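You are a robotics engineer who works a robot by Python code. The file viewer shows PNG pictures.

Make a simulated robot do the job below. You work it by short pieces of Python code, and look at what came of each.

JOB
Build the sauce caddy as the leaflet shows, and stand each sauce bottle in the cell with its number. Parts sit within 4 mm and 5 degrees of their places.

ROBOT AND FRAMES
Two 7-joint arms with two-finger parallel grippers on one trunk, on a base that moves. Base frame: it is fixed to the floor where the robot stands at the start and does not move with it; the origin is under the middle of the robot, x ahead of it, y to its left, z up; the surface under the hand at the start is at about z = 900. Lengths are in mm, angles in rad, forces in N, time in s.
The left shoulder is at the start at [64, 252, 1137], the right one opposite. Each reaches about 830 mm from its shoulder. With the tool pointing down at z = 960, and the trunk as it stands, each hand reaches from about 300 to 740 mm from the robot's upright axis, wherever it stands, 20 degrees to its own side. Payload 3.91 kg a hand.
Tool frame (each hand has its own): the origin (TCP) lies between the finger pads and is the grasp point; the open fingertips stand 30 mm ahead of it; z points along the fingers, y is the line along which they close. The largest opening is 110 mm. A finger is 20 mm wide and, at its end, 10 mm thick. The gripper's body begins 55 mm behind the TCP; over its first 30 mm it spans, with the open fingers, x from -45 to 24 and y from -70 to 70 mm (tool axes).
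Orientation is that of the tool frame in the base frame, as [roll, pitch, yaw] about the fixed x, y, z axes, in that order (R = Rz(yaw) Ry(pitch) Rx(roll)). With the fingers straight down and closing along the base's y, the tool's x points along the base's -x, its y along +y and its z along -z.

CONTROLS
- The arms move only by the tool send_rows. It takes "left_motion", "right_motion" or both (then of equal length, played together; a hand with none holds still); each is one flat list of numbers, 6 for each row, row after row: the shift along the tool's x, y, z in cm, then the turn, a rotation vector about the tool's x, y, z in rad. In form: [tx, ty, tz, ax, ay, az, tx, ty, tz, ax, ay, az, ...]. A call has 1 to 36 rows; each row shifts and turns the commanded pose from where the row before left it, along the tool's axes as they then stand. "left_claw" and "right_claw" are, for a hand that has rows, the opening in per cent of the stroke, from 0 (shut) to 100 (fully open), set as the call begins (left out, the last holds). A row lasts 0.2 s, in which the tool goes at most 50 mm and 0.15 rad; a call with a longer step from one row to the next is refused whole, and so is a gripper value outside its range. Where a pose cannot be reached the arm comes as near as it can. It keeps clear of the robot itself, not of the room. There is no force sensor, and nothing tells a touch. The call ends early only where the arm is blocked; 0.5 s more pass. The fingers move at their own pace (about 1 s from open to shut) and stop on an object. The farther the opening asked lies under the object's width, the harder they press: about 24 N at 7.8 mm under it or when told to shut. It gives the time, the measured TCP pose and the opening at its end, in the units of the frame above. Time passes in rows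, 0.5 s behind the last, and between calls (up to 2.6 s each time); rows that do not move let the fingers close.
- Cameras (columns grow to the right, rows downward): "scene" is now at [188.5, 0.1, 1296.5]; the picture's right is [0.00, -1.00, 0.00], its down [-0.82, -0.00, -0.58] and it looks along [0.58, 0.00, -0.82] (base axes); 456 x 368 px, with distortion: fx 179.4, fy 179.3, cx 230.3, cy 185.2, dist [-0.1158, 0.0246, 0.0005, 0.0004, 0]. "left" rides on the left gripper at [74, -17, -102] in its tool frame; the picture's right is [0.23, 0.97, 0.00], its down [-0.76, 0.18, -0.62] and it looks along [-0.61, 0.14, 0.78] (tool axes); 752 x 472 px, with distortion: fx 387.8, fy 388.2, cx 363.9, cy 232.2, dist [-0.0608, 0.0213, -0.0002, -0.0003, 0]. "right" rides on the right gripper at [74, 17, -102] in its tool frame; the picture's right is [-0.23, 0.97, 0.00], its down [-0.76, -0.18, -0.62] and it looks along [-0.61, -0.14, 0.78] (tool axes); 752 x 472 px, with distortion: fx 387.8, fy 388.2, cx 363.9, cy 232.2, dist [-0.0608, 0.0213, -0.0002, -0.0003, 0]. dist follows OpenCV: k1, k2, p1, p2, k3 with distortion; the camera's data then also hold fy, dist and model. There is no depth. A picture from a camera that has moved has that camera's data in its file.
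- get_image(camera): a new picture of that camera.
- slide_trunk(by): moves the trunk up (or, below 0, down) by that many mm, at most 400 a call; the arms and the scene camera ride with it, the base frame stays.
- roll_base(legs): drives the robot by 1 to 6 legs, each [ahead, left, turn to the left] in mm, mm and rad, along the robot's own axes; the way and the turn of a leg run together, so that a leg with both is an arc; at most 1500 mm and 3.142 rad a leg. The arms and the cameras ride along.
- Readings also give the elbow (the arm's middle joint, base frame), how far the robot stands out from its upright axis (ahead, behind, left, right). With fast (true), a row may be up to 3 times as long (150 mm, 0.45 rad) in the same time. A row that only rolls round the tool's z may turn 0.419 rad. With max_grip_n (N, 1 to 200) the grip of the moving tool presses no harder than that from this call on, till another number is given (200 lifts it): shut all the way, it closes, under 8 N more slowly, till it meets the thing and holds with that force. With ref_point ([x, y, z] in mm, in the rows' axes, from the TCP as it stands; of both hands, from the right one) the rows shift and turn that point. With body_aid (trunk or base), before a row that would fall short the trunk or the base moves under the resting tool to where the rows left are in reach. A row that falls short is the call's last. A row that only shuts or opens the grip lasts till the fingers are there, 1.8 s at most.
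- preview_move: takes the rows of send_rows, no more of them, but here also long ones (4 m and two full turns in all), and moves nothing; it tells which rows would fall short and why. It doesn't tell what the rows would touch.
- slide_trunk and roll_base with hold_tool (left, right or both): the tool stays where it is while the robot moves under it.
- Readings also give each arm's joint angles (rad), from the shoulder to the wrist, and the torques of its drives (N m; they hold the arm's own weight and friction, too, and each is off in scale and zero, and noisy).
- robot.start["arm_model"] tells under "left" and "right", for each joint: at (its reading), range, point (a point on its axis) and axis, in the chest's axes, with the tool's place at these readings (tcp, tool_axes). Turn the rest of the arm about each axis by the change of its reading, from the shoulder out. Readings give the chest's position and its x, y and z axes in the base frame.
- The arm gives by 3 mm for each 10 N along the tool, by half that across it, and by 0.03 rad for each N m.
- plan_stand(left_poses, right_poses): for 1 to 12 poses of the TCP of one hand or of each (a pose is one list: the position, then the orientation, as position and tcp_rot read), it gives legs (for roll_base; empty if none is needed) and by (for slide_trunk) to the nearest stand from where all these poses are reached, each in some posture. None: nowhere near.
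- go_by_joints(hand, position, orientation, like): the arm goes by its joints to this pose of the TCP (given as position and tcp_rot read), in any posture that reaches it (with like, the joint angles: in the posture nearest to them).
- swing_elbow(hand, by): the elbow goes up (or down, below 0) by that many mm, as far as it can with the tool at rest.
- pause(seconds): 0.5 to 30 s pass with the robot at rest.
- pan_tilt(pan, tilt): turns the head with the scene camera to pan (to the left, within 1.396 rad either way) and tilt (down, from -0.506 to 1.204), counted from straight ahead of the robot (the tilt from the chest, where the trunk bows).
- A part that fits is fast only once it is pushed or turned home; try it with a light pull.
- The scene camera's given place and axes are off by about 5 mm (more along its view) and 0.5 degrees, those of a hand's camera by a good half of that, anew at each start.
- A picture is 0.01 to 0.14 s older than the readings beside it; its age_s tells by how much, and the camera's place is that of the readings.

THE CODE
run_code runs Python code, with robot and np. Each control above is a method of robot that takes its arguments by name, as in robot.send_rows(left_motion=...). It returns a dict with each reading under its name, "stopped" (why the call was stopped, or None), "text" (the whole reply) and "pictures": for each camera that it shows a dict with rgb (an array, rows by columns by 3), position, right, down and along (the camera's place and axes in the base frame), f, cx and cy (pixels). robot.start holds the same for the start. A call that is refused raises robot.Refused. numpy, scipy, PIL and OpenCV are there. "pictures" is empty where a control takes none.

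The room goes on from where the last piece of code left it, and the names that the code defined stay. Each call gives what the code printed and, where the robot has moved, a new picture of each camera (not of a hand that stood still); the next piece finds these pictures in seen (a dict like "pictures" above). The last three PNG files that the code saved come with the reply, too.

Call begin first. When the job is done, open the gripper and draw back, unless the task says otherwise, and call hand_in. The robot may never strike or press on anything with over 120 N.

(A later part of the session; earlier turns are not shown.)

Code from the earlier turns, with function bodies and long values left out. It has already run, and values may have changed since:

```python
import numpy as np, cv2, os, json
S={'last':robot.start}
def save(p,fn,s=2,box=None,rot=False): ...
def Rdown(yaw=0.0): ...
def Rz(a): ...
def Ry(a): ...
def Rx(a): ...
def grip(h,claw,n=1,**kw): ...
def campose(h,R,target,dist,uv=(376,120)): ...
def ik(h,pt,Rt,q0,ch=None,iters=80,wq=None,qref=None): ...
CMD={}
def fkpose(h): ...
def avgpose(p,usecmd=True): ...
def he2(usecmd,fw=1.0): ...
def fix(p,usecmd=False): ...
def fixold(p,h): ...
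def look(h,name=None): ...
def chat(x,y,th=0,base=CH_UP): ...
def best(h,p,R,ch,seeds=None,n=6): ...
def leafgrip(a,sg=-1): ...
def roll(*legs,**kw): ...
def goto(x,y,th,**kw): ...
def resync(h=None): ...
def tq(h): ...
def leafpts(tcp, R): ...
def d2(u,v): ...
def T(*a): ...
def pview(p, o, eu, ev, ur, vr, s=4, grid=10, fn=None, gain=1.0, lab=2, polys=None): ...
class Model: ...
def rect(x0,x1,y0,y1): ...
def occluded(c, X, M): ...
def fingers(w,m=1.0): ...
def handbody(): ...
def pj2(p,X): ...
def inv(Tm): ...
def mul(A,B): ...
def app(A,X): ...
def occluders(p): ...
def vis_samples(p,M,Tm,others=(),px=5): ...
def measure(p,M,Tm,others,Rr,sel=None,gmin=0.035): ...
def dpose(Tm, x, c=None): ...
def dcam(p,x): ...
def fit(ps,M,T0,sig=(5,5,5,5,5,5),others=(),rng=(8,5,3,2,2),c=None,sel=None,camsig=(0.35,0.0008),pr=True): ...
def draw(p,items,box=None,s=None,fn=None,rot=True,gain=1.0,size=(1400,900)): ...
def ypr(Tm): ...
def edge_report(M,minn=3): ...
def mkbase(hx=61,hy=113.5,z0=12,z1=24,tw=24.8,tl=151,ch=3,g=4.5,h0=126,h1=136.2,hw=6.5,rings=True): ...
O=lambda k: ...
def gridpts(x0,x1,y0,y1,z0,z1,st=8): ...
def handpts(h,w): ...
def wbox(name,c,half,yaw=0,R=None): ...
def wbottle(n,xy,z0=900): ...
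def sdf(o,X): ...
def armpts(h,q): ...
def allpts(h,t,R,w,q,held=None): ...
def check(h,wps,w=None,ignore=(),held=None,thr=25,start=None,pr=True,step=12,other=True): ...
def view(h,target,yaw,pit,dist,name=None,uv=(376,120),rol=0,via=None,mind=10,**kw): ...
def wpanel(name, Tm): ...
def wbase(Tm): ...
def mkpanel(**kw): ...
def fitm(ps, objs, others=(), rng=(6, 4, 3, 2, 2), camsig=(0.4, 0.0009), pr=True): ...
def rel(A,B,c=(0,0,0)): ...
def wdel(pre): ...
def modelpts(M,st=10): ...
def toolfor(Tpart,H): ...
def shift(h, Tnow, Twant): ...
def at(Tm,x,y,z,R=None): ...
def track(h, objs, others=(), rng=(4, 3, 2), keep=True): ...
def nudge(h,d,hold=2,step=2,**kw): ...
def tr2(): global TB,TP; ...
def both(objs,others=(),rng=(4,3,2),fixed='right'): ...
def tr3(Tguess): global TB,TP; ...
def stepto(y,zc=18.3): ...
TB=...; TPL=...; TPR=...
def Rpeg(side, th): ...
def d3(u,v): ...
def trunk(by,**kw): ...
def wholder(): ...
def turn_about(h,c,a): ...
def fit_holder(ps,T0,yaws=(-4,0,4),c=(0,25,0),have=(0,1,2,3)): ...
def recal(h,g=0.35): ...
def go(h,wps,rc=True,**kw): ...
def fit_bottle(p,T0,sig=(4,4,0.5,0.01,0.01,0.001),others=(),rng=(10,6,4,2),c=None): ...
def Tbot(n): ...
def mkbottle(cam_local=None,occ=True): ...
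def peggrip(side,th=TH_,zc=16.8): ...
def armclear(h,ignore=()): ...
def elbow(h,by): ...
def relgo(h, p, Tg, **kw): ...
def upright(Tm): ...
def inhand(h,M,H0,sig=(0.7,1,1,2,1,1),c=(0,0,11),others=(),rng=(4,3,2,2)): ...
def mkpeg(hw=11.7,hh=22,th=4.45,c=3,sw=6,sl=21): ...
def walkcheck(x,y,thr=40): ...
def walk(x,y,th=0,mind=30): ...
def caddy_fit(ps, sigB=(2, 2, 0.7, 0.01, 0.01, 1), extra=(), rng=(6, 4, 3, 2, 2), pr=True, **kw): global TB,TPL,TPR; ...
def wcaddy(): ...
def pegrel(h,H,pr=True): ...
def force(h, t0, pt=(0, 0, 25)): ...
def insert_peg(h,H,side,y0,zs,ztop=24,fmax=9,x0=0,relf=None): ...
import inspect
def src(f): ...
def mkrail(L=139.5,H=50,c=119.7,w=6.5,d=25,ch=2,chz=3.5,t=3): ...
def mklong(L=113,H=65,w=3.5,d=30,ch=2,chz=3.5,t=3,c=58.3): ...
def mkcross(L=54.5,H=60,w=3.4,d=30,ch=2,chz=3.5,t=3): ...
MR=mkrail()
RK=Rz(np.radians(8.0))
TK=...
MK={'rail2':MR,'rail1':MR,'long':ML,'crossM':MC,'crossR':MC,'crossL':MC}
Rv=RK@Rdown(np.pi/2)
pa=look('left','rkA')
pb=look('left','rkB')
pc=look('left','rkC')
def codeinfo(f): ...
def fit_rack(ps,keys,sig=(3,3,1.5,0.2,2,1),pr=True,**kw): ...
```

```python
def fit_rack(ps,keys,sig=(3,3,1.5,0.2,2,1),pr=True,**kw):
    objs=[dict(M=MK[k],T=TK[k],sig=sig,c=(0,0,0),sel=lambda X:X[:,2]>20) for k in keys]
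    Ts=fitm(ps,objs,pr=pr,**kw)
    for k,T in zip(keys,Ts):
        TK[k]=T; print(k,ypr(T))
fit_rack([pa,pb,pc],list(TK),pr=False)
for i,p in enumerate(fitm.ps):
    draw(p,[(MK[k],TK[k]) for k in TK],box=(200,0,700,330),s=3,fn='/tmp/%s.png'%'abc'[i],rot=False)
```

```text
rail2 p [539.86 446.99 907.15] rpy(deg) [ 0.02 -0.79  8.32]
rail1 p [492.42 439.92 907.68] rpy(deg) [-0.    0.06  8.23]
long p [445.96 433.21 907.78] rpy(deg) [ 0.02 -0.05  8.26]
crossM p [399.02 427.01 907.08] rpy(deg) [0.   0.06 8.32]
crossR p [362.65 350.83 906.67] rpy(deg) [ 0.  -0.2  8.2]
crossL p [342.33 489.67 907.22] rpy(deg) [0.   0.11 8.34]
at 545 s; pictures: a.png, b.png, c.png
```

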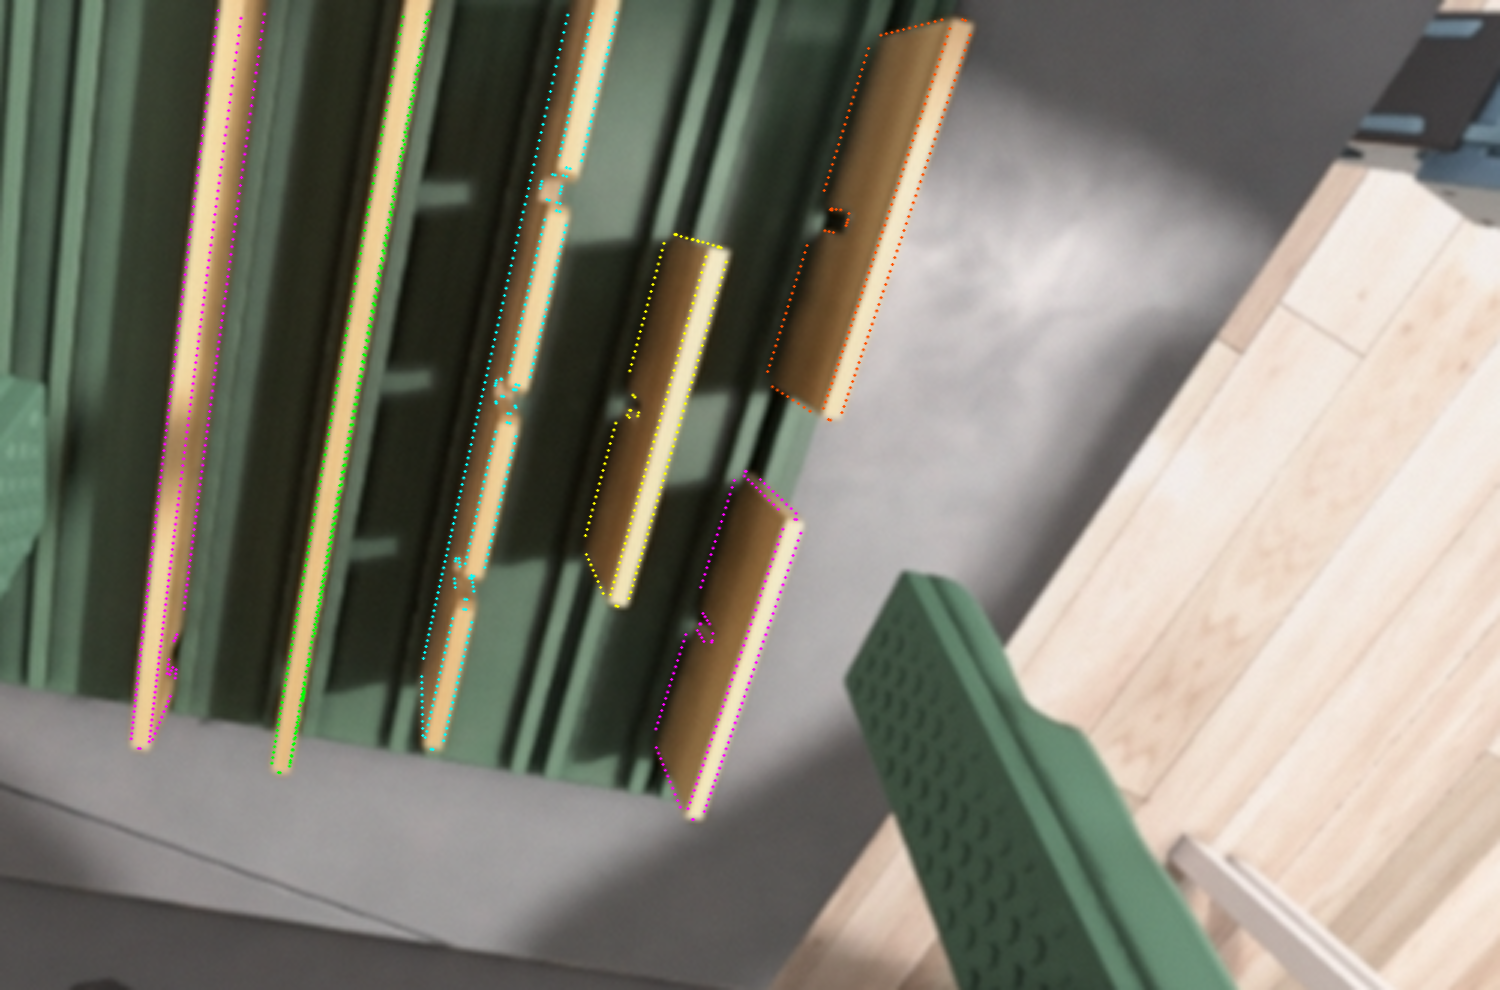

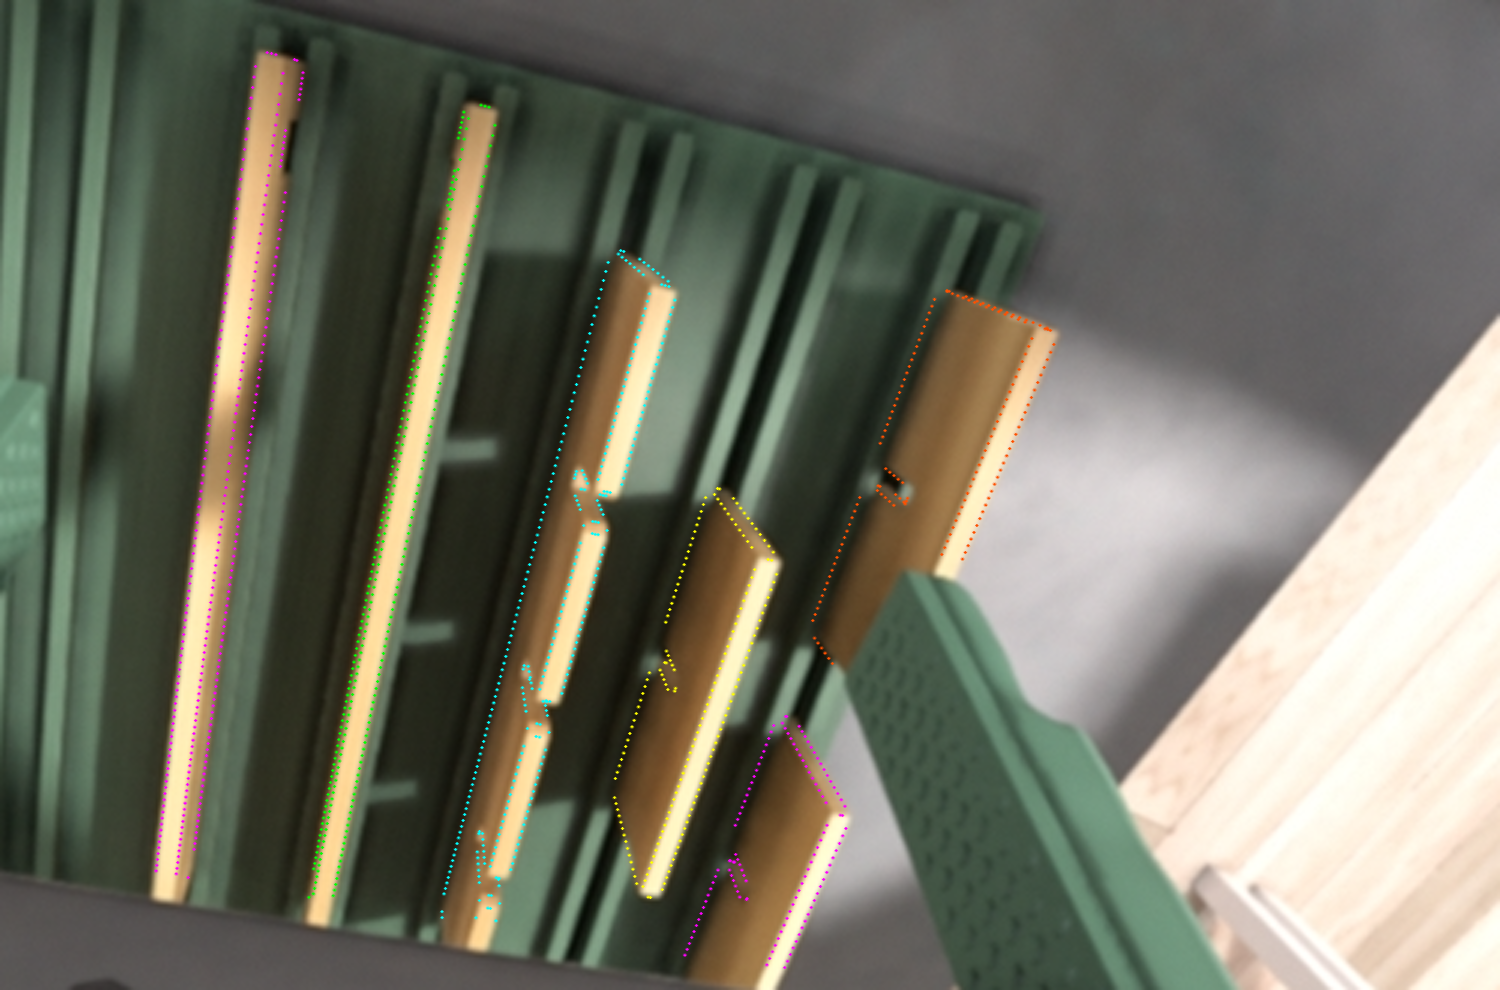

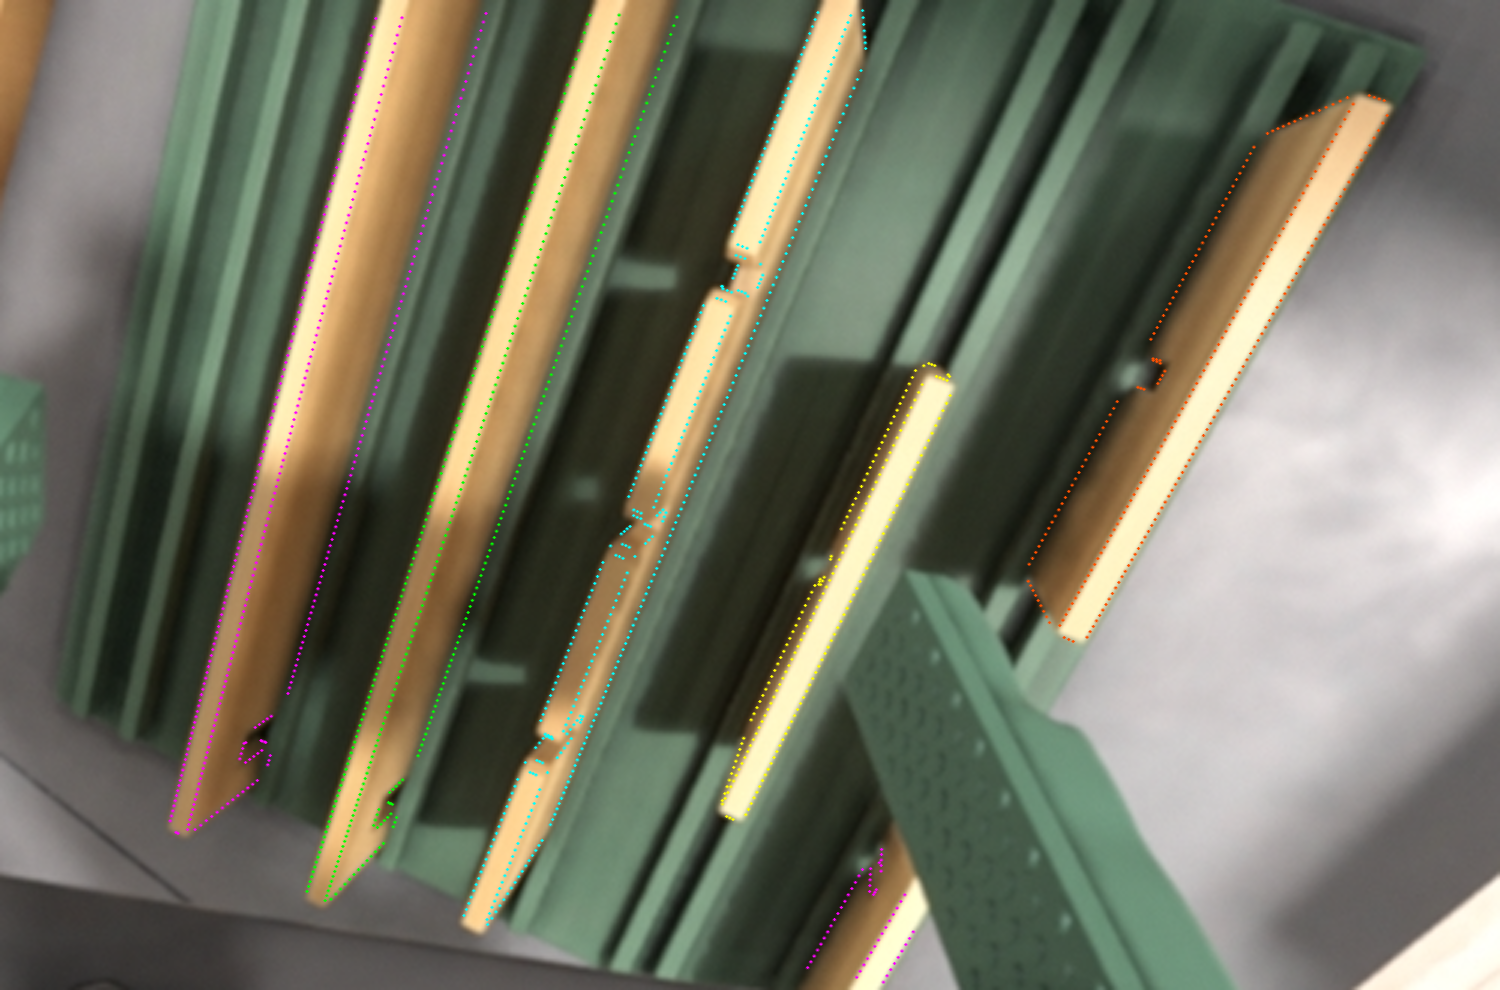

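```python
def Hboard(gy,gz,yaw=np.pi/2):
    # part pose in tool frame; TCP at (0,gy,gz) in part frame
    return inv((np.array([0,gy,gz],float),Rdown(yaw)))
H0=Hboard(15,55)
Tp=toolfor(upright(TK['rail2']),H0); print(ypr(Tp))
q=np.array(S['last']['left_joint angles']); print(q)
for T in [Tp,(Tp[0]+[0,0,220],Tp[1]),toolfor(at(TB,58.3,0,235),H0),toolfor(at(TB,58.3,0,45),H0),toolfor(at(TB,-58.3,0,45),H0),toolfor(at(TB,-58.3,0,235),H0)]:
    r=ik('left',T[0],T[1],q); print(np.round(T[0]),np.round(r[0],2),r[1:])
print([ (j['range']) for j in robot.start['arm_model']['left']['joints']] if 'joints' in robot.start['arm_model']['left'] else robot.start['arm_model']['left'])
print(S['last']['trunk travel left (down, up)'])
```

```text
p [537.69 461.83 962.15] rpy(deg) [180.     0.   -81.68]
[ 1.56   1.428 -1.255  2.126  1.461 -1.25   2.482]
[538. 462. 962.] [ 1.47  0.94 -1.42  1.33  1.43 -1.46  2.11] (np.float64(9.176434929567352e-06),)
[ 538.  462. 1182.] [ 1.81  0.91 -1.26  1.3   1.51 -1.92  2.11] (np.float64(3.022594491330285e-05),)
[ 499.   59. 1189.] [ 1.85  0.15 -1.29  1.32  1.59 -1.88  2.76] (np.float64(2.7485069899663713e-06),)
[498.  59. 999.] [ 1.55  0.19 -1.45  1.39  1.36 -1.61  2.76] (np.float64(0.00012547149328841195),)
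[382.  59. 999.] [ 1.18  0.2  -1.12  1.86  1.07 -1.99  2.98] (np.float64(0.01144216885960688),)
[ 382.   59. 1189.] [ 2.39  0.25 -1.88  1.79  2.16 -1.33  2.95] (np.float64(2.9191380596423425e-05),)
{'at': [0.11327, 2.19266, 0.65432, 1.75301, 2.18149, -1.65702, 0.52203], 'range': [[-1.15192, 2.96706], [-0.40143, 2.56563], [-2.56563, 2.56563], [0.03491, 2.51327], [-2.86234, 2.86234], [-2.00713, 2.00713], [-3.00197, 3.00197]], 'point': [[20.0, 182.0, 0.0], [20.0, 252.0, 0.0], [13.4, 333.2, 57.8], [20.1, 511.9, 210.1], [94.1, 485.2, 276.2], [247.0, 381.6, 373.7], [271.9, 381.6, 324.6]], 'axis': [[0.0, -1.0, 0.0], [0.9936, 0.0, 0.1131], [0.0659, -0.8128, -0.5788], [0.6776, 0.4622, -0.572], [-0.7322, 0.496, -0.4667], [-0.4442, -0.8673, -0.2247], [-0.4513, 0.0, 0.8924]], 'slides': [False, False, False, False, False, False, False], 'tcp': [332.8, 381.6, 204.1], 'tool_axes': [[-0.8924, -0.001, -0.4513], [-0.0009, 1.0, -0.0004], [0.4513, 0.0, -0.8924]]}
[-500.0, 14.0]
at 545 s; pictures: none, as the robot has not moved
```

```python
def Hboard(gy,gz,lean=0.25,yaw=np.pi/2):
    R=Rx(-lean)@Rdown(yaw)   # back of the hand leans to +y for lean>0
    return inv((np.array([0,gy,gz],float),R))
print(np.round(inv(Hboard(0,55))[1],2))
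for yaw in (np.pi/2,-np.pi/2):
  for lean in (0.2,0.35):
    H0=Hboard(0,55,lean,yaw)
    Tp=toolfor(upright(TK['rail2']),H0)
    qq=q.copy(); 
    if yaw<0: qq[6]-=np.pi
    print('yaw',yaw,'lean',lean)
    for T in [Tp,(Tp[0]+[0,0,220],Tp[1]),toolfor(at(TB,58.3,0,235),H0),toolfor(at(TB,58.3,0,45),H0),toolfor(at(TB,-58.3,0,45),H0),toolfor(at(TB,-58.3,0,235),H0)]:
        r=ik('left',T[0],T[1],qq); print('  ',np.round(T[0]),np.round(r[0],2),np.round(r[1],3))
```

```text
[[-0.   -1.    0.  ]
 [-0.97  0.   -0.25]
 [ 0.25 -0.   -0.97]]
yaw 1.5707963267948966 lean 0.2
   [540. 447. 962.] [ 1.45  0.97 -1.4   1.31  1.61 -1.36  2.02] 0.0
   [ 540.  447. 1182.] [ 1.79  0.94 -1.23  1.28  1.66 -1.83  2.11] 0.0
   [ 499.   44. 1189.] [ 1.81  0.21 -1.25  1.38  1.64 -1.72  2.77] 0.0
   [498.  44. 999.] [ 1.51  0.25 -1.41  1.44  1.41 -1.45  2.74] 0.0
   [382.  44. 999.] [ 1.09  0.23 -1.03  1.91  1.06 -1.86  2.95] 0.0
   [ 382.   44. 1189.] [ 2.43  0.3  -1.94  1.85  2.22 -1.1   2.9 ] 0.0
yaw 1.5707963267948966 lean 0.35
   [540. 447. 962.] [ 1.43  1.   -1.39  1.26  1.76 -1.3   1.91] 0.0
   [ 540.  447. 1182.] [ 1.77  0.98 -1.22  1.25  1.78 -1.76  2.07] 0.0
   [ 499.   44. 1189.] [ 1.77  0.28 -1.22  1.44  1.68 -1.6   2.76] 0.0
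   [498.  44. 999.] [ 1.48  0.32 -1.39  1.49  1.45 -1.33  2.7 ] 0.0
   [382.  44. 999.] [ 1.13  0.35 -1.09  1.96  1.15 -1.63  2.96] 0.0
   [ 382.   44. 1189.] [ 2.36  0.4  -1.88  1.91  2.16 -1.01  2.91] 0.0
yaw -1.5707963267948966 lean 0.2
   [540. 447. 962.] [ 1.45  0.97 -1.4   1.31  1.61 -1.36 -1.12] 0.0
   [ 540.  447. 1182.] [ 1.79  0.94 -1.23  1.28  1.66 -1.83 -1.04] 0.0
   [ 499.   44. 1189.] [ 1.81  0.21 -1.25  1.38  1.64 -1.72 -0.37] 0.0
   [498.  44. 999.] [ 1.51  0.25 -1.41  1.44  1.41 -1.45 -0.41] 0.0
   [382.  44. 999.] [ 1.47  0.36 -1.44  1.91  1.33 -1.48 -0.04] 0.0
   [ 382.   44. 1189.] [ 1.79  0.3  -1.22  1.85  1.71 -1.71  0.01] 0.0
yaw -1.5707963267948966 lean 0.35
   [540. 447. 962.] [ 1.43  1.   -1.39  1.26  1.76 -1.3  -1.23] 0.0
   [ 540.  447. 1182.] [ 1.77  0.98 -1.22  1.25  1.78 -1.76 -1.07] 0.0
   [ 499.   44. 1189.] [ 1.77  0.28 -1.22  1.44  1.68 -1.6  -0.38] 0.0
   [498.  44. 999.] [ 1.48  0.32 -1.39  1.49  1.45 -1.33 -0.44] 0.0
   [382.  44. 999.] [ 1.44  0.44 -1.43  1.96  1.33 -1.33 -0.08] 0.0
   [ 382.   44. 1189.] [ 1.76  0.38 -1.2   1.91  1.71 -1.57 -0.01] 0.0
at 545 s; pictures: none, as the robot has not moved
```

```python
H0=Hboard(0,55,0.3)
Tp=toolfor(upright(TK['rail2']),H0)
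for dx,dy in [(0,100),(0,160),(40,100),(60,0)]:
    print('shift',dx,dy); d=np.array([dx,dy,0])
    qq=q.copy()
    for T in [Tp,(Tp[0]+[0,0,220],Tp[1]),toolfor(at(TB,58.3,0,235),H0),toolfor(at(TB,58.3,0,45),H0),toolfor(at(TB,-58.3,0,45),H0),toolfor(at(TB,-58.3,0,235),H0)]:
        r=ik('left',T[0]+d,T[1],qq); print('  ',np.round(T[0]),np.round(r[0],2),np.round(r[1],3))
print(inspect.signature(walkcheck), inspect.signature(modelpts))
```

```text
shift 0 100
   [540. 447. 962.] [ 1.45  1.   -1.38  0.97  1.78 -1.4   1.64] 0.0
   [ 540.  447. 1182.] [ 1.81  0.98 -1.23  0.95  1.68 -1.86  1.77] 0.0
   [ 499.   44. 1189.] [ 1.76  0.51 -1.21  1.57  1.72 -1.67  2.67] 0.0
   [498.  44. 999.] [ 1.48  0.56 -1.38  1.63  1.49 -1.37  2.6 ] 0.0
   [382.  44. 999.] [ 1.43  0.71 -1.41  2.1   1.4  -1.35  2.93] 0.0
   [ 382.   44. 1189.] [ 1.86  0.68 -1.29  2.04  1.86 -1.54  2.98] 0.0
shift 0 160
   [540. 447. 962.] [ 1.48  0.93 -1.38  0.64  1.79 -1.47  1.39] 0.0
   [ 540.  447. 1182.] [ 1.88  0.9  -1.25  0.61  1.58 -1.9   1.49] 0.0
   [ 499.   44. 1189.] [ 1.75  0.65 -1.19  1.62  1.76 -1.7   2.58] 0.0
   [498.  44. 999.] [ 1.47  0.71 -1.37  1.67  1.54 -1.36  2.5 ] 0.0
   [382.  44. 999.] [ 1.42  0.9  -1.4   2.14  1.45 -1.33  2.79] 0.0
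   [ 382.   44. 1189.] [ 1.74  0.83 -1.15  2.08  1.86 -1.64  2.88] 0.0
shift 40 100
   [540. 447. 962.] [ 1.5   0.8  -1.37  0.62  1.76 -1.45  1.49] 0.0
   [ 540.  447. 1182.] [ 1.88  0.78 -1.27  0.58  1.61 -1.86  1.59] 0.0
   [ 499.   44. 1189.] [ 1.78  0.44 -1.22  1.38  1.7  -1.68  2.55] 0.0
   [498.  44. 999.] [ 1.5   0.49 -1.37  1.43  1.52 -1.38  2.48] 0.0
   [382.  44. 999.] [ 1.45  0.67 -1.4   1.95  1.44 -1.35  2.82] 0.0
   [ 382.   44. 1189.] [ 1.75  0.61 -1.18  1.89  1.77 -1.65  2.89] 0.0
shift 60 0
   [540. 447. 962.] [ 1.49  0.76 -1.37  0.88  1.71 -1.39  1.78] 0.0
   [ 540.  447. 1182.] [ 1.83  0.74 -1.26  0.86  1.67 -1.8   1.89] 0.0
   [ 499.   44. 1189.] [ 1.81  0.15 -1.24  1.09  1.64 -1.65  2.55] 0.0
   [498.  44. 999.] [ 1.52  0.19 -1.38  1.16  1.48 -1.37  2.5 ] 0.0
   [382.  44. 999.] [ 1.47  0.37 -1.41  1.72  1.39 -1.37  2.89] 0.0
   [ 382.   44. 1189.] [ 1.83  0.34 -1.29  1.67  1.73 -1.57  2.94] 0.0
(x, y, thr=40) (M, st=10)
at 545 s; pictures: none, as the robot has not moved
```

```python
H0=Hboard(-28,55,0.15,-np.pi/2)
Tp=toolfor(upright(TK['rail2']),H0); print(ypr(Tp))
c=np.array([500,420,1120.])
go('left',[(c,RK@Rx(-0.15)@Rdown(np.pi/2)),(c,RK@Rx(-0.15)@Rdown(0)),(c,Tp[1]),(Tp[0]+[0,0,75],Tp[1])],claw=30,mind=15)
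pd_=look('left','rkD')
fit_rack([pd_],['rail2','rail1'],sig=(1.5,1.5,0.7,0.1,1,0.3))
draw(fitm.ps[0],[(MK[k],TK[k]) for k in TK],box=(200,0,600,330),s=3,fn='/tmp/a.png',rot=False)
print(S['last']['left_joint angles'])
```

```text
p [543.91 419.28 962.15] rpy(deg) [180.     8.59  98.32]
left at [ 542.8  419.7 1039. ] err [-1.1  0.4  1.9] aerr(deg) [-0.2  0.2 -0.2] w 33.0 elb [248.8, 550.7, 1206.2]
 obj 0 [(0, 220, 0.31)] d [-0.44  0.3   0.37 -0.   -0.22 -0.07] sd [0.6  1.19 0.65 0.1  0.95 0.14]
 obj 1 [(0, 172, 0.18)] d [-0.4   0.    0.34 -0.    0.11  0.01] sd [0.61 1.5  0.68 0.1  0.95 0.17]
 cams [[0.1, -0.0, -0.2]]
rail2 p [539.37 447.22 907.51] rpy(deg) [ 0.02 -0.91  8.28]
rail1 p [492.03 439.86 908.02] rpy(deg) [-0.    0.13  8.24]
[1.531, 0.935, -1.276, 1.389, 1.548, -1.574, -0.988]
at 555 s; pictures: scene, left, a.png
```

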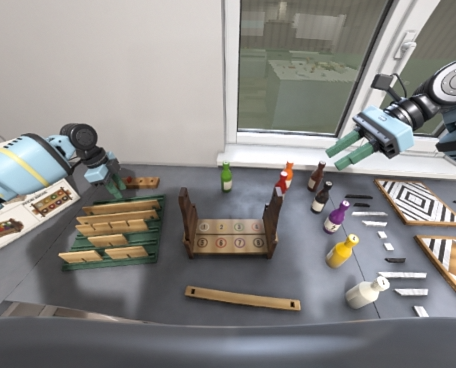

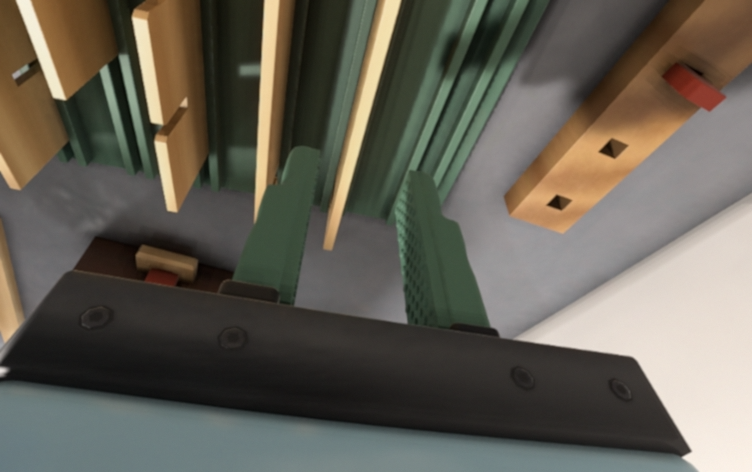

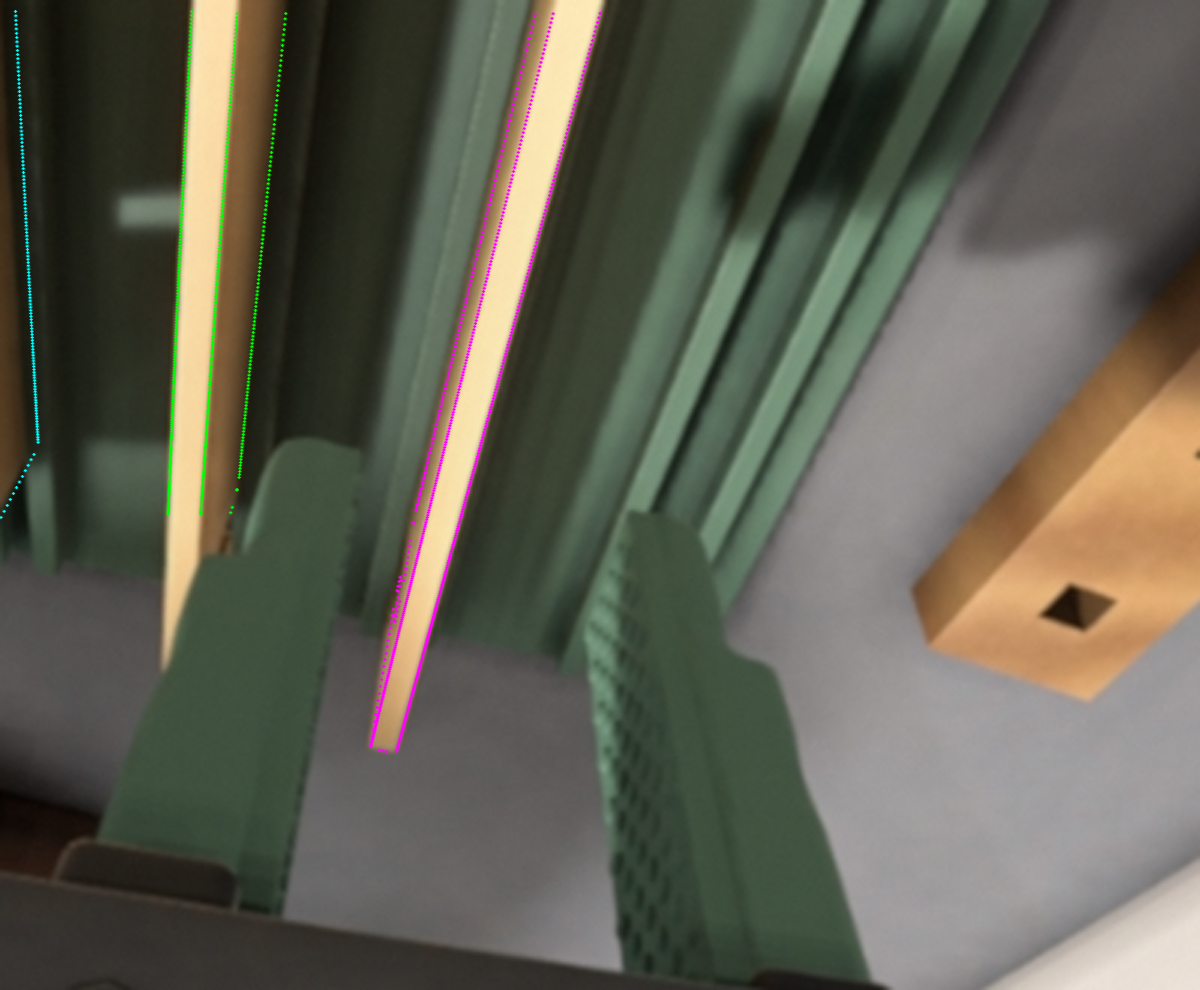

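```python
def upr(T,zc=40):
    c=app(T,np.array([[0,0,zc]],float))[0]; U=upright(T); return (c-np.array([0,0,zc]),U[1])
def pick_board(k,H0,h='left',claw=22,lift=30):
    U=upr(TK[k]); Tp=toolfor(U,H0)
    go(h,[(Tp[0]+[0,0,35],Tp[1]),Tp],claw=claw,mind=3,ignore=[k],step=12)
    # fine correction
    e=fkpose(h)[0]-Tp[0]; print('pos err',np.round(e,2))
    t0=tq(h)
    grip(h,0,2)
    print('F after grip',np.round(force(h,t0),1))
    H=mul(inv(fkpose(h)),U)
    t0=tq(h)
    for dz in (3,5,lift-8):
        nudge(h,[0,0,dz],step=5); print(dz,'F',np.round(force(h,t0),1))
    wdel(k)
    return H
HB=pick_board('rail2',H0)
print(ypr(HB),ypr(H0))
p=look('left'); draw(p,[(MR,mul(p['tool'],HB))],box=(200,0,600,330),s=3,fn='/tmp/a.png',rot=False)
```

```text
near left ('finger', 'rail1') (9.0, [543.0, 419.0, 963.0])
  near left ('finger', 'rack') (16.3, [543.0, 419.0, 963.0])
left at [543.7 418.8 962. ] err [ 0.9 -0.6 -0.5] aerr(deg) [-0.2  0.3 -0.2] w 24.2 elb [251.5, 544.1, 1175.2]
pos err [0.77 0.37 0.87]
left w 5.2
F after grip [-0.5 -0.4 -1.2]
3 F [ 0.7  0.2 -0.8]
5 F [ 1.2  0.4 -0.3]
22 F [0.8 0.6 1.1]
p [3.602e+01 2.000e-02 5.099e+01] rpy(deg) [-171.8     0.22   89.87] p [35.9  0.  50.2] rpy(deg) [-171.41    0.     90.  ]
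at 560 s; pictures: scene, left, a.png
```

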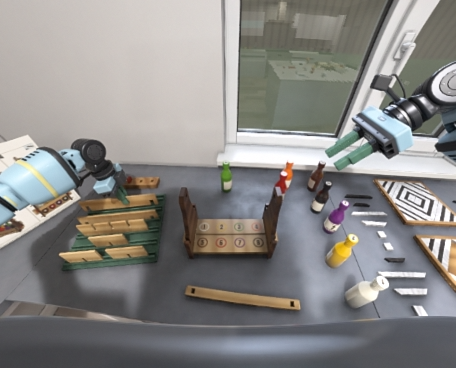

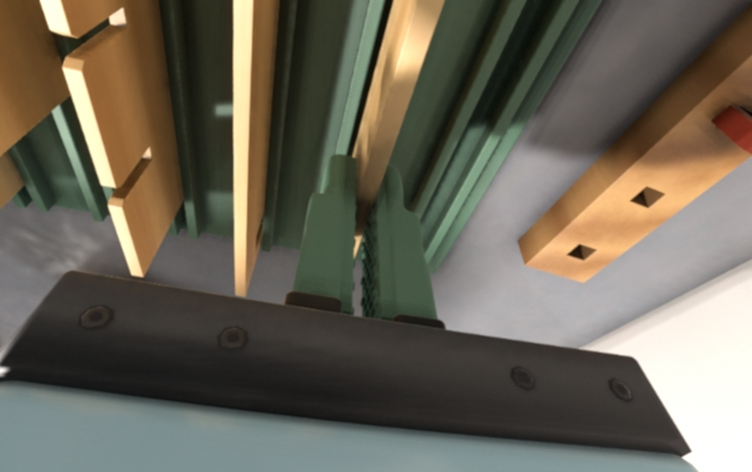

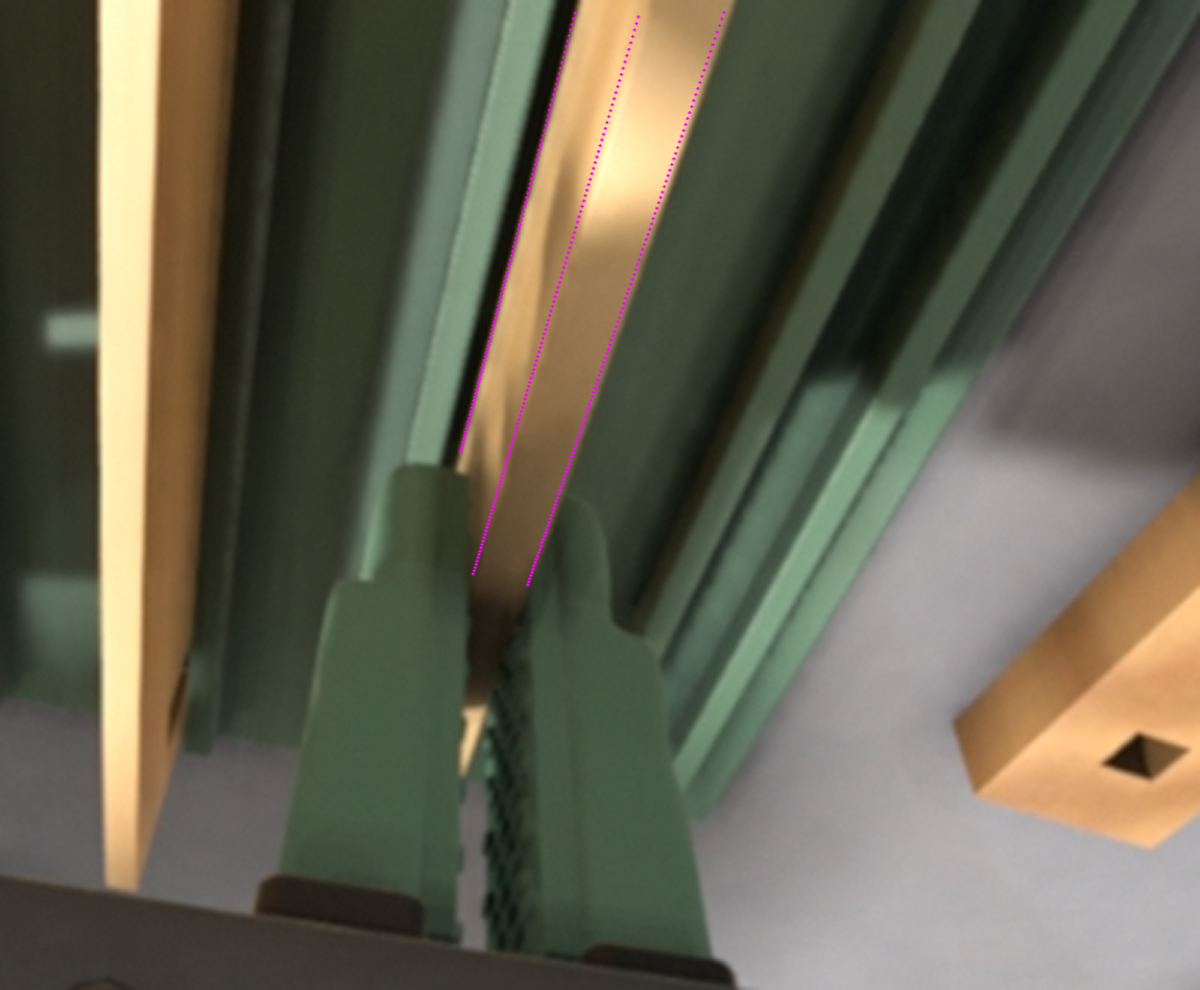

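```python
def Rfwd(az,el):
    z=np.array([np.cos(el),0,-np.sin(el)]); x=np.array([np.sin(el),0,np.cos(el)]); y=np.cross(z,x)
    return Rz(az)@np.c_[x,y,z]
def heldpts(M,H): return app(H,modelpts(M))
print(np.round(Rfwd(np.pi/2,0.8),2), np.round(Rpeg(-1,0.8),2))
p0,R0=CMD['left']
Tshow=(np.array([520,230,1140.]),Rz(np.radians(50)))
go('left',[(p0+[0,0,120],R0),toolfor((np.array([530,330,1140.]),Rz(0.3)),HB),toolfor(Tshow,HB)],held=heldpts(MR,HB),mind=15)
Rc=Rfwd(np.radians(55),0.0)
t=campose('right',Rc,Tshow[0]+[0,0,25],300,(376,90)); print(t)
```

```text
[[ 0.    1.    0.  ]
 [ 0.72 -0.    0.7 ]
 [ 0.7   0.   -0.72]] [[ 0.    1.    0.  ]
 [ 0.7  -0.    0.72]
 [ 0.72  0.   -0.7 ]]
left at [ 542.7  212.  1195.9] err [0.9 0.2 0.3] aerr(deg) [ 0.3  0.1 -0.2] w 5.2 elb [328.3, 446.5, 1282.0]
[ 409.39365844   82.40570804 1187.42710034]
at 564 s; pictures: scene, left
```

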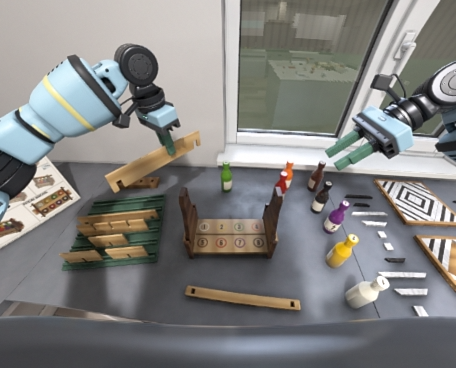

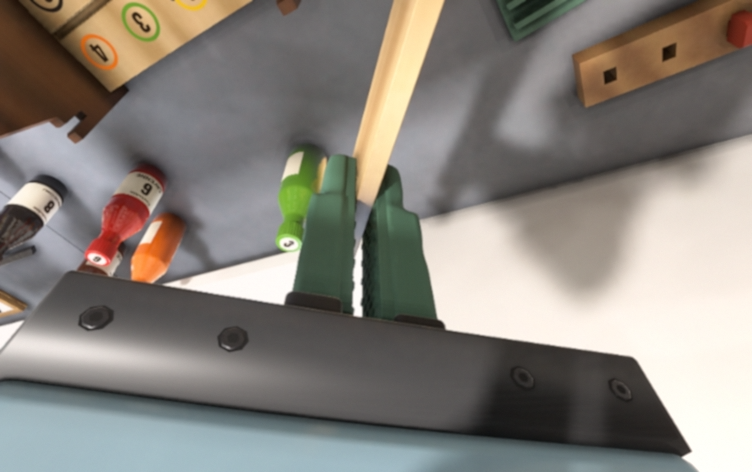

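```python
def obs(h,target,az,el,dist,uv=(376,100),name=None,via=None,mind=20,claw=100,**kw):
    R=Rfwd(np.radians(az),np.radians(el)); t=campose(h,R,np.array(target,float),dist,uv)
    go(h,(via or [])+[(t,R)],mind=mind,claw=claw,hold=1,**kw)
    return look(h,name)
Tshow=(np.array([590,190,1130.]),Rz(np.radians(55)))
go('left',[toolfor(Tshow,HB)],held=heldpts(MR,HB),mind=15)
pr_=obs('right',Tshow[0]+[0,0,25],58,5,300,(376,90),'railface')
Tw=mul(fkpose('left'),HB)
draw(pr_,[(MR,Tw)],box=(150,0,620,200),s=3,fn='/tmp/a.png',rot=False)
print(S['last']['right_joint angles'])
```

```text
left at [ 612.6  172.7 1183.4] err [-0.7 -1.1 -2.2] aerr(deg) [-0.  -0.2  0. ] w 5.2 elb [358.7, 368.4, 1285.2]
right at [ 489.5   39.4 1193.2] err [ 0.8  0.3 -0.2] aerr(deg) [-0.3  0.3 -0.2] w 109.8 elb [292.6, -386.4, 1337.4]
[2.145, 0.646, -2.149, 2.093, 2.461, 0.457, 2.456]
at 570 s; pictures: scene, right, left, a.png
```

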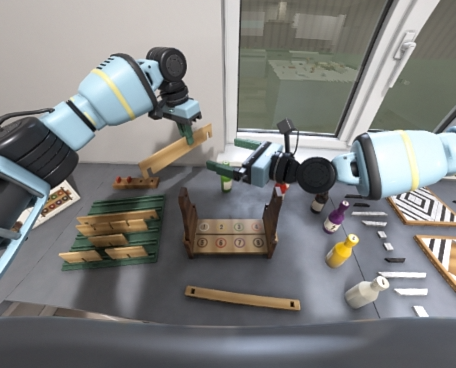

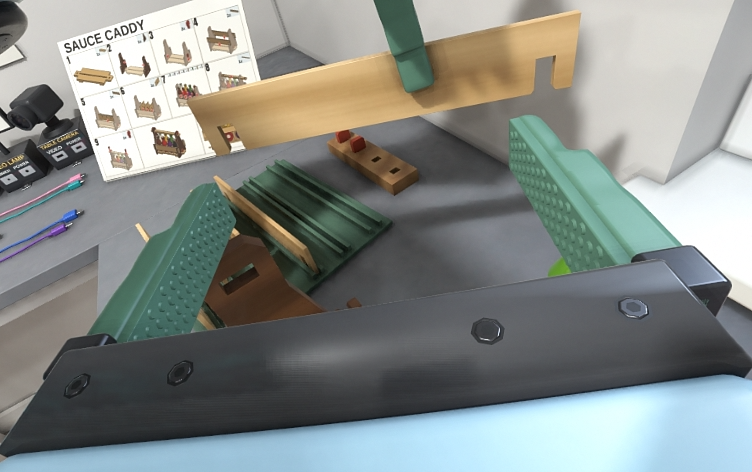

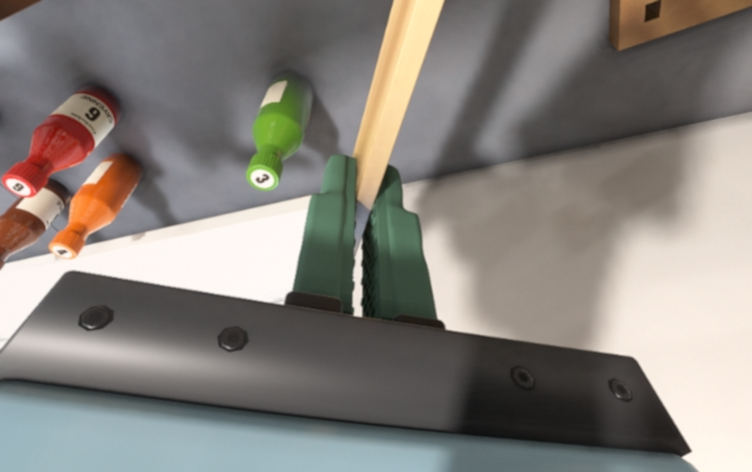

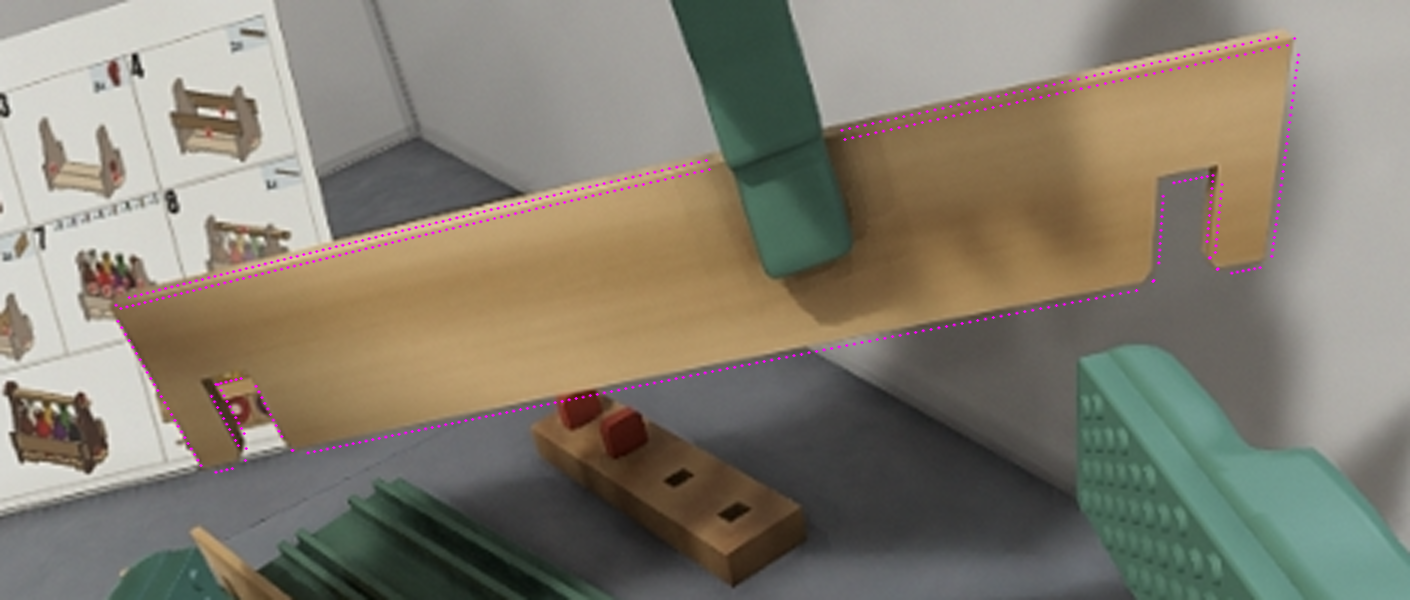

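```python
Ts=fitm([pr_],[dict(M=MR,T=Tw,sig=(1,2,2,1,1,0.5),c=(0,0,25))],camsig=(0.3,0.0005))
print(rel(Ts[0],Tw))
Tf=Ts[0]; pf=fitm.ps[0]
o=app(Tf,np.array([[-3,0,0.]]))[0]
out=[(-139.5,0),(-128.2,0),(-126.2,3.5),(-126.2,25),(-113.2,25),(-113.2,3.5),(-111.2,0),(111.2,0),(113.2,3.5),(113.2,25),(126.2,25),(126.2,3.5),(128.2,0),(139.5,0),(139.5,50),(-139.5,50)]
pview(pf,o,-Tf[1][:,1],Tf[1][:,2],(95,150),(-8,58),s=12,grid=5,fn='/tmp/a.png')
pview(pf,o,-Tf[1][:,1],Tf[1][:,2],(-150,-95),(-8,58),s=12,grid=5,fn='/tmp/b.png')
```

```text
obj 0 [(0, 262, 0.19)] d [ 1.09  0.99  0.93 -0.04 -1.48  0.06] sd [0.38 0.43 0.35 0.18 0.55 0.4 ]
 cams [[-0.0, -0.1, -0.0]]
pt [-1.48 -0.98 -0.91] rot(deg) [ 0.02  0.85 -0.04]
at 570 s; pictures: a.png, b.png
```

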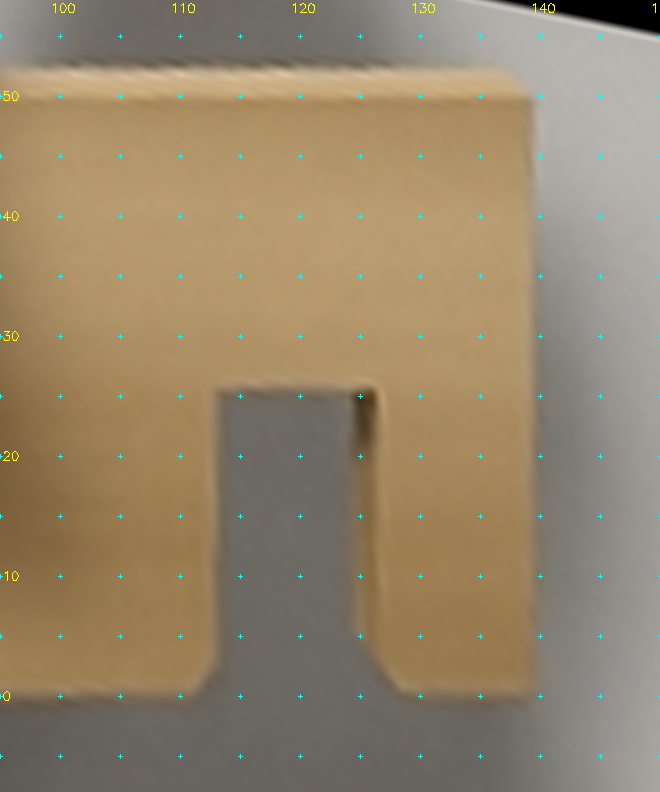

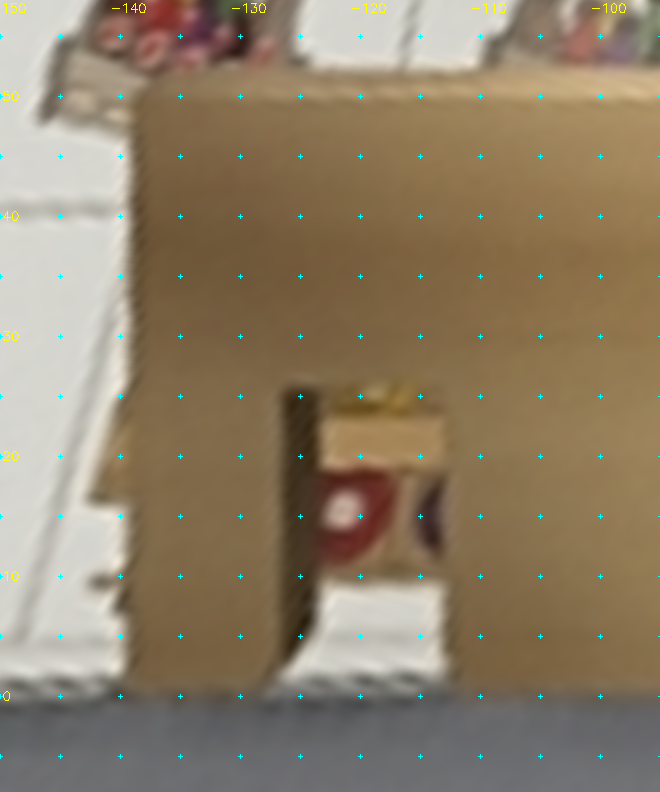

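```python
MR=mkrail(w=6.6,d=25.5); MK['rail1']=MR
def mkhand(w):
    M=Model()
    for s in (1,-1):
        a,b=sorted((s*w/2,s*(w/2+16)))
        M.box(-12,12,a,b,-55,32,edges=False)
    M.box(-47,27,-70,70,-150,-52,edges=False)
    M.box(20,108,-45,45,-140,-80,edges=False)
    M.box(-50,50,-50,50,-240,-150,edges=False)
    return M
tgt=at(TB,58,-110,95)[0]
po=obs('right',tgt,72,30,280,(376,110),via=[((440,-120,1230),Rfwd(np.radians(65),np.radians(15)))])
print(S['last']['right_joint angles'])
hp=heldpts(MR,HB)
go('left',[toolfor(at(TB,85,60,235,Rz(0.3)),HB),toolfor(at(TB,75,0,200),HB),toolfor(at(TB,62,0,130),HB)],held=hp,mind=8)
armclear('left')
```

```text
right at [ 455.2 -182.8 1097. ] err [ 0.3  1.6 -1.8] aerr(deg) [-0.  -0.2 -0.2] w 109.8 elb [154.1, -513.0, 1244.6]
[1.801, 1.264, -1.791, 1.969, 2.403, -0.625, 2.053]
  near left ('held', 'PR_1') (16.2, [502.0, 15.0, 1085.0])
  near left ('held', 'PL_1') (16.7, [502.0, 15.0, 1085.0])
  near left ('held', 'PR_2') (19.7, [502.0, 15.0, 1085.0])
  near left ('held', 'PL_2') (20.3, [502.0, 15.0, 1085.0])
left at [ 501.4   14.3 1085.9] err [-0.8 -1.   1.1] aerr(deg) [-0.1  0.2  0.1] w 5.2 elb [363.6, 313.5, 1228.6]
left arm clearance [(75, 'fore', 'PL_4'), (75, 'fore2', 'PL_4'), (129, 'fore2', 'PL_3')]
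at 576 s; pictures: scene, right, left
```

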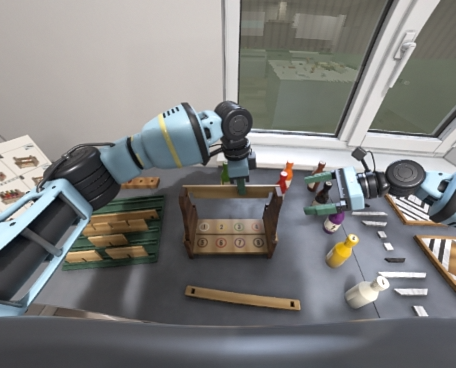

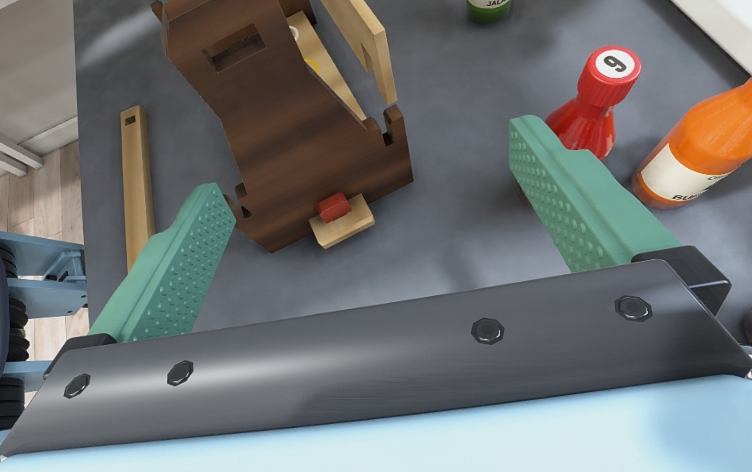

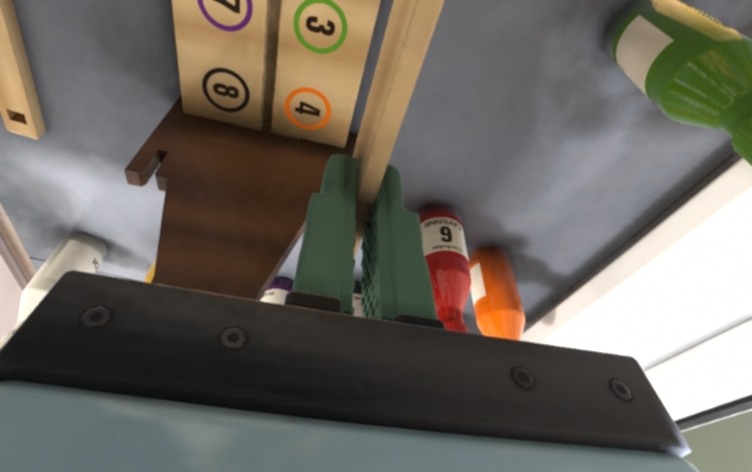

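```python
po=obs('right',at(TB,58,-60,95)[0],92,17,345,(376,115))
def relfit(M,H,h='left',hs=('left','right'),c=(0,0,25),sig=(1.2,1.2,1.2,0.6,1.0,0.4),pr=False,rng=(6,4,3,2,2),camsig=(0.8,0.0015)):
    global TB,TPL,TPR
    ps=[look(x) for x in hs]
    tool=fkpose(h); Tw=mul(tool,H)
    w=S['last'][h+'_width']
    oth=[(mkhand(w),tool)]
    # the carrying hand's own camera handles its fingers by mask, so the hand model only hides for the other camera
    res=caddy_fit([p for p,x in zip(ps,hs) if x!=h] ,extra=[dict(M=M,T=Tw,sig=sig,c=c)],others=oth,rng=rng,pr=pr,camsig=camsig)
    return res,ps,Tw
res,ps,Tw=relfit(MR,HB,pr=True)
print(res)
```

```text
right at [ 505.  -212.3 1112.8] err [ 0.6 -1.7  1.6] aerr(deg) [-0.1 -0.   0.2] w 109.8 elb [216.5, -474.1, 1200.9]
 obj 0 [(0, 300, 0.19)] d [-0.59  1.8  -0.54  0.   -0.    0.2 ] sd [0.72 0.77 0.51 0.01 0.01 0.16]
 obj 1 [(0, 54, 0.13)] d [-0.36  0.4   0.51 -0.25 -0.22 -0.19] sd [0.7  1.07 0.92 0.51 0.45 0.24]
 cams [[0.3, -0.5, 0.5]]
[(array([ 501.04909143,   43.20811276, 1030.76719237]), array([[ 0.99999437,  0.00198465,  0.00343262],
       [-0.00195961,  1.00007006,  0.00578152],
       [-0.00332152, -0.00580203,  0.99996456]]))]
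at 578 s; pictures: scene, right
```

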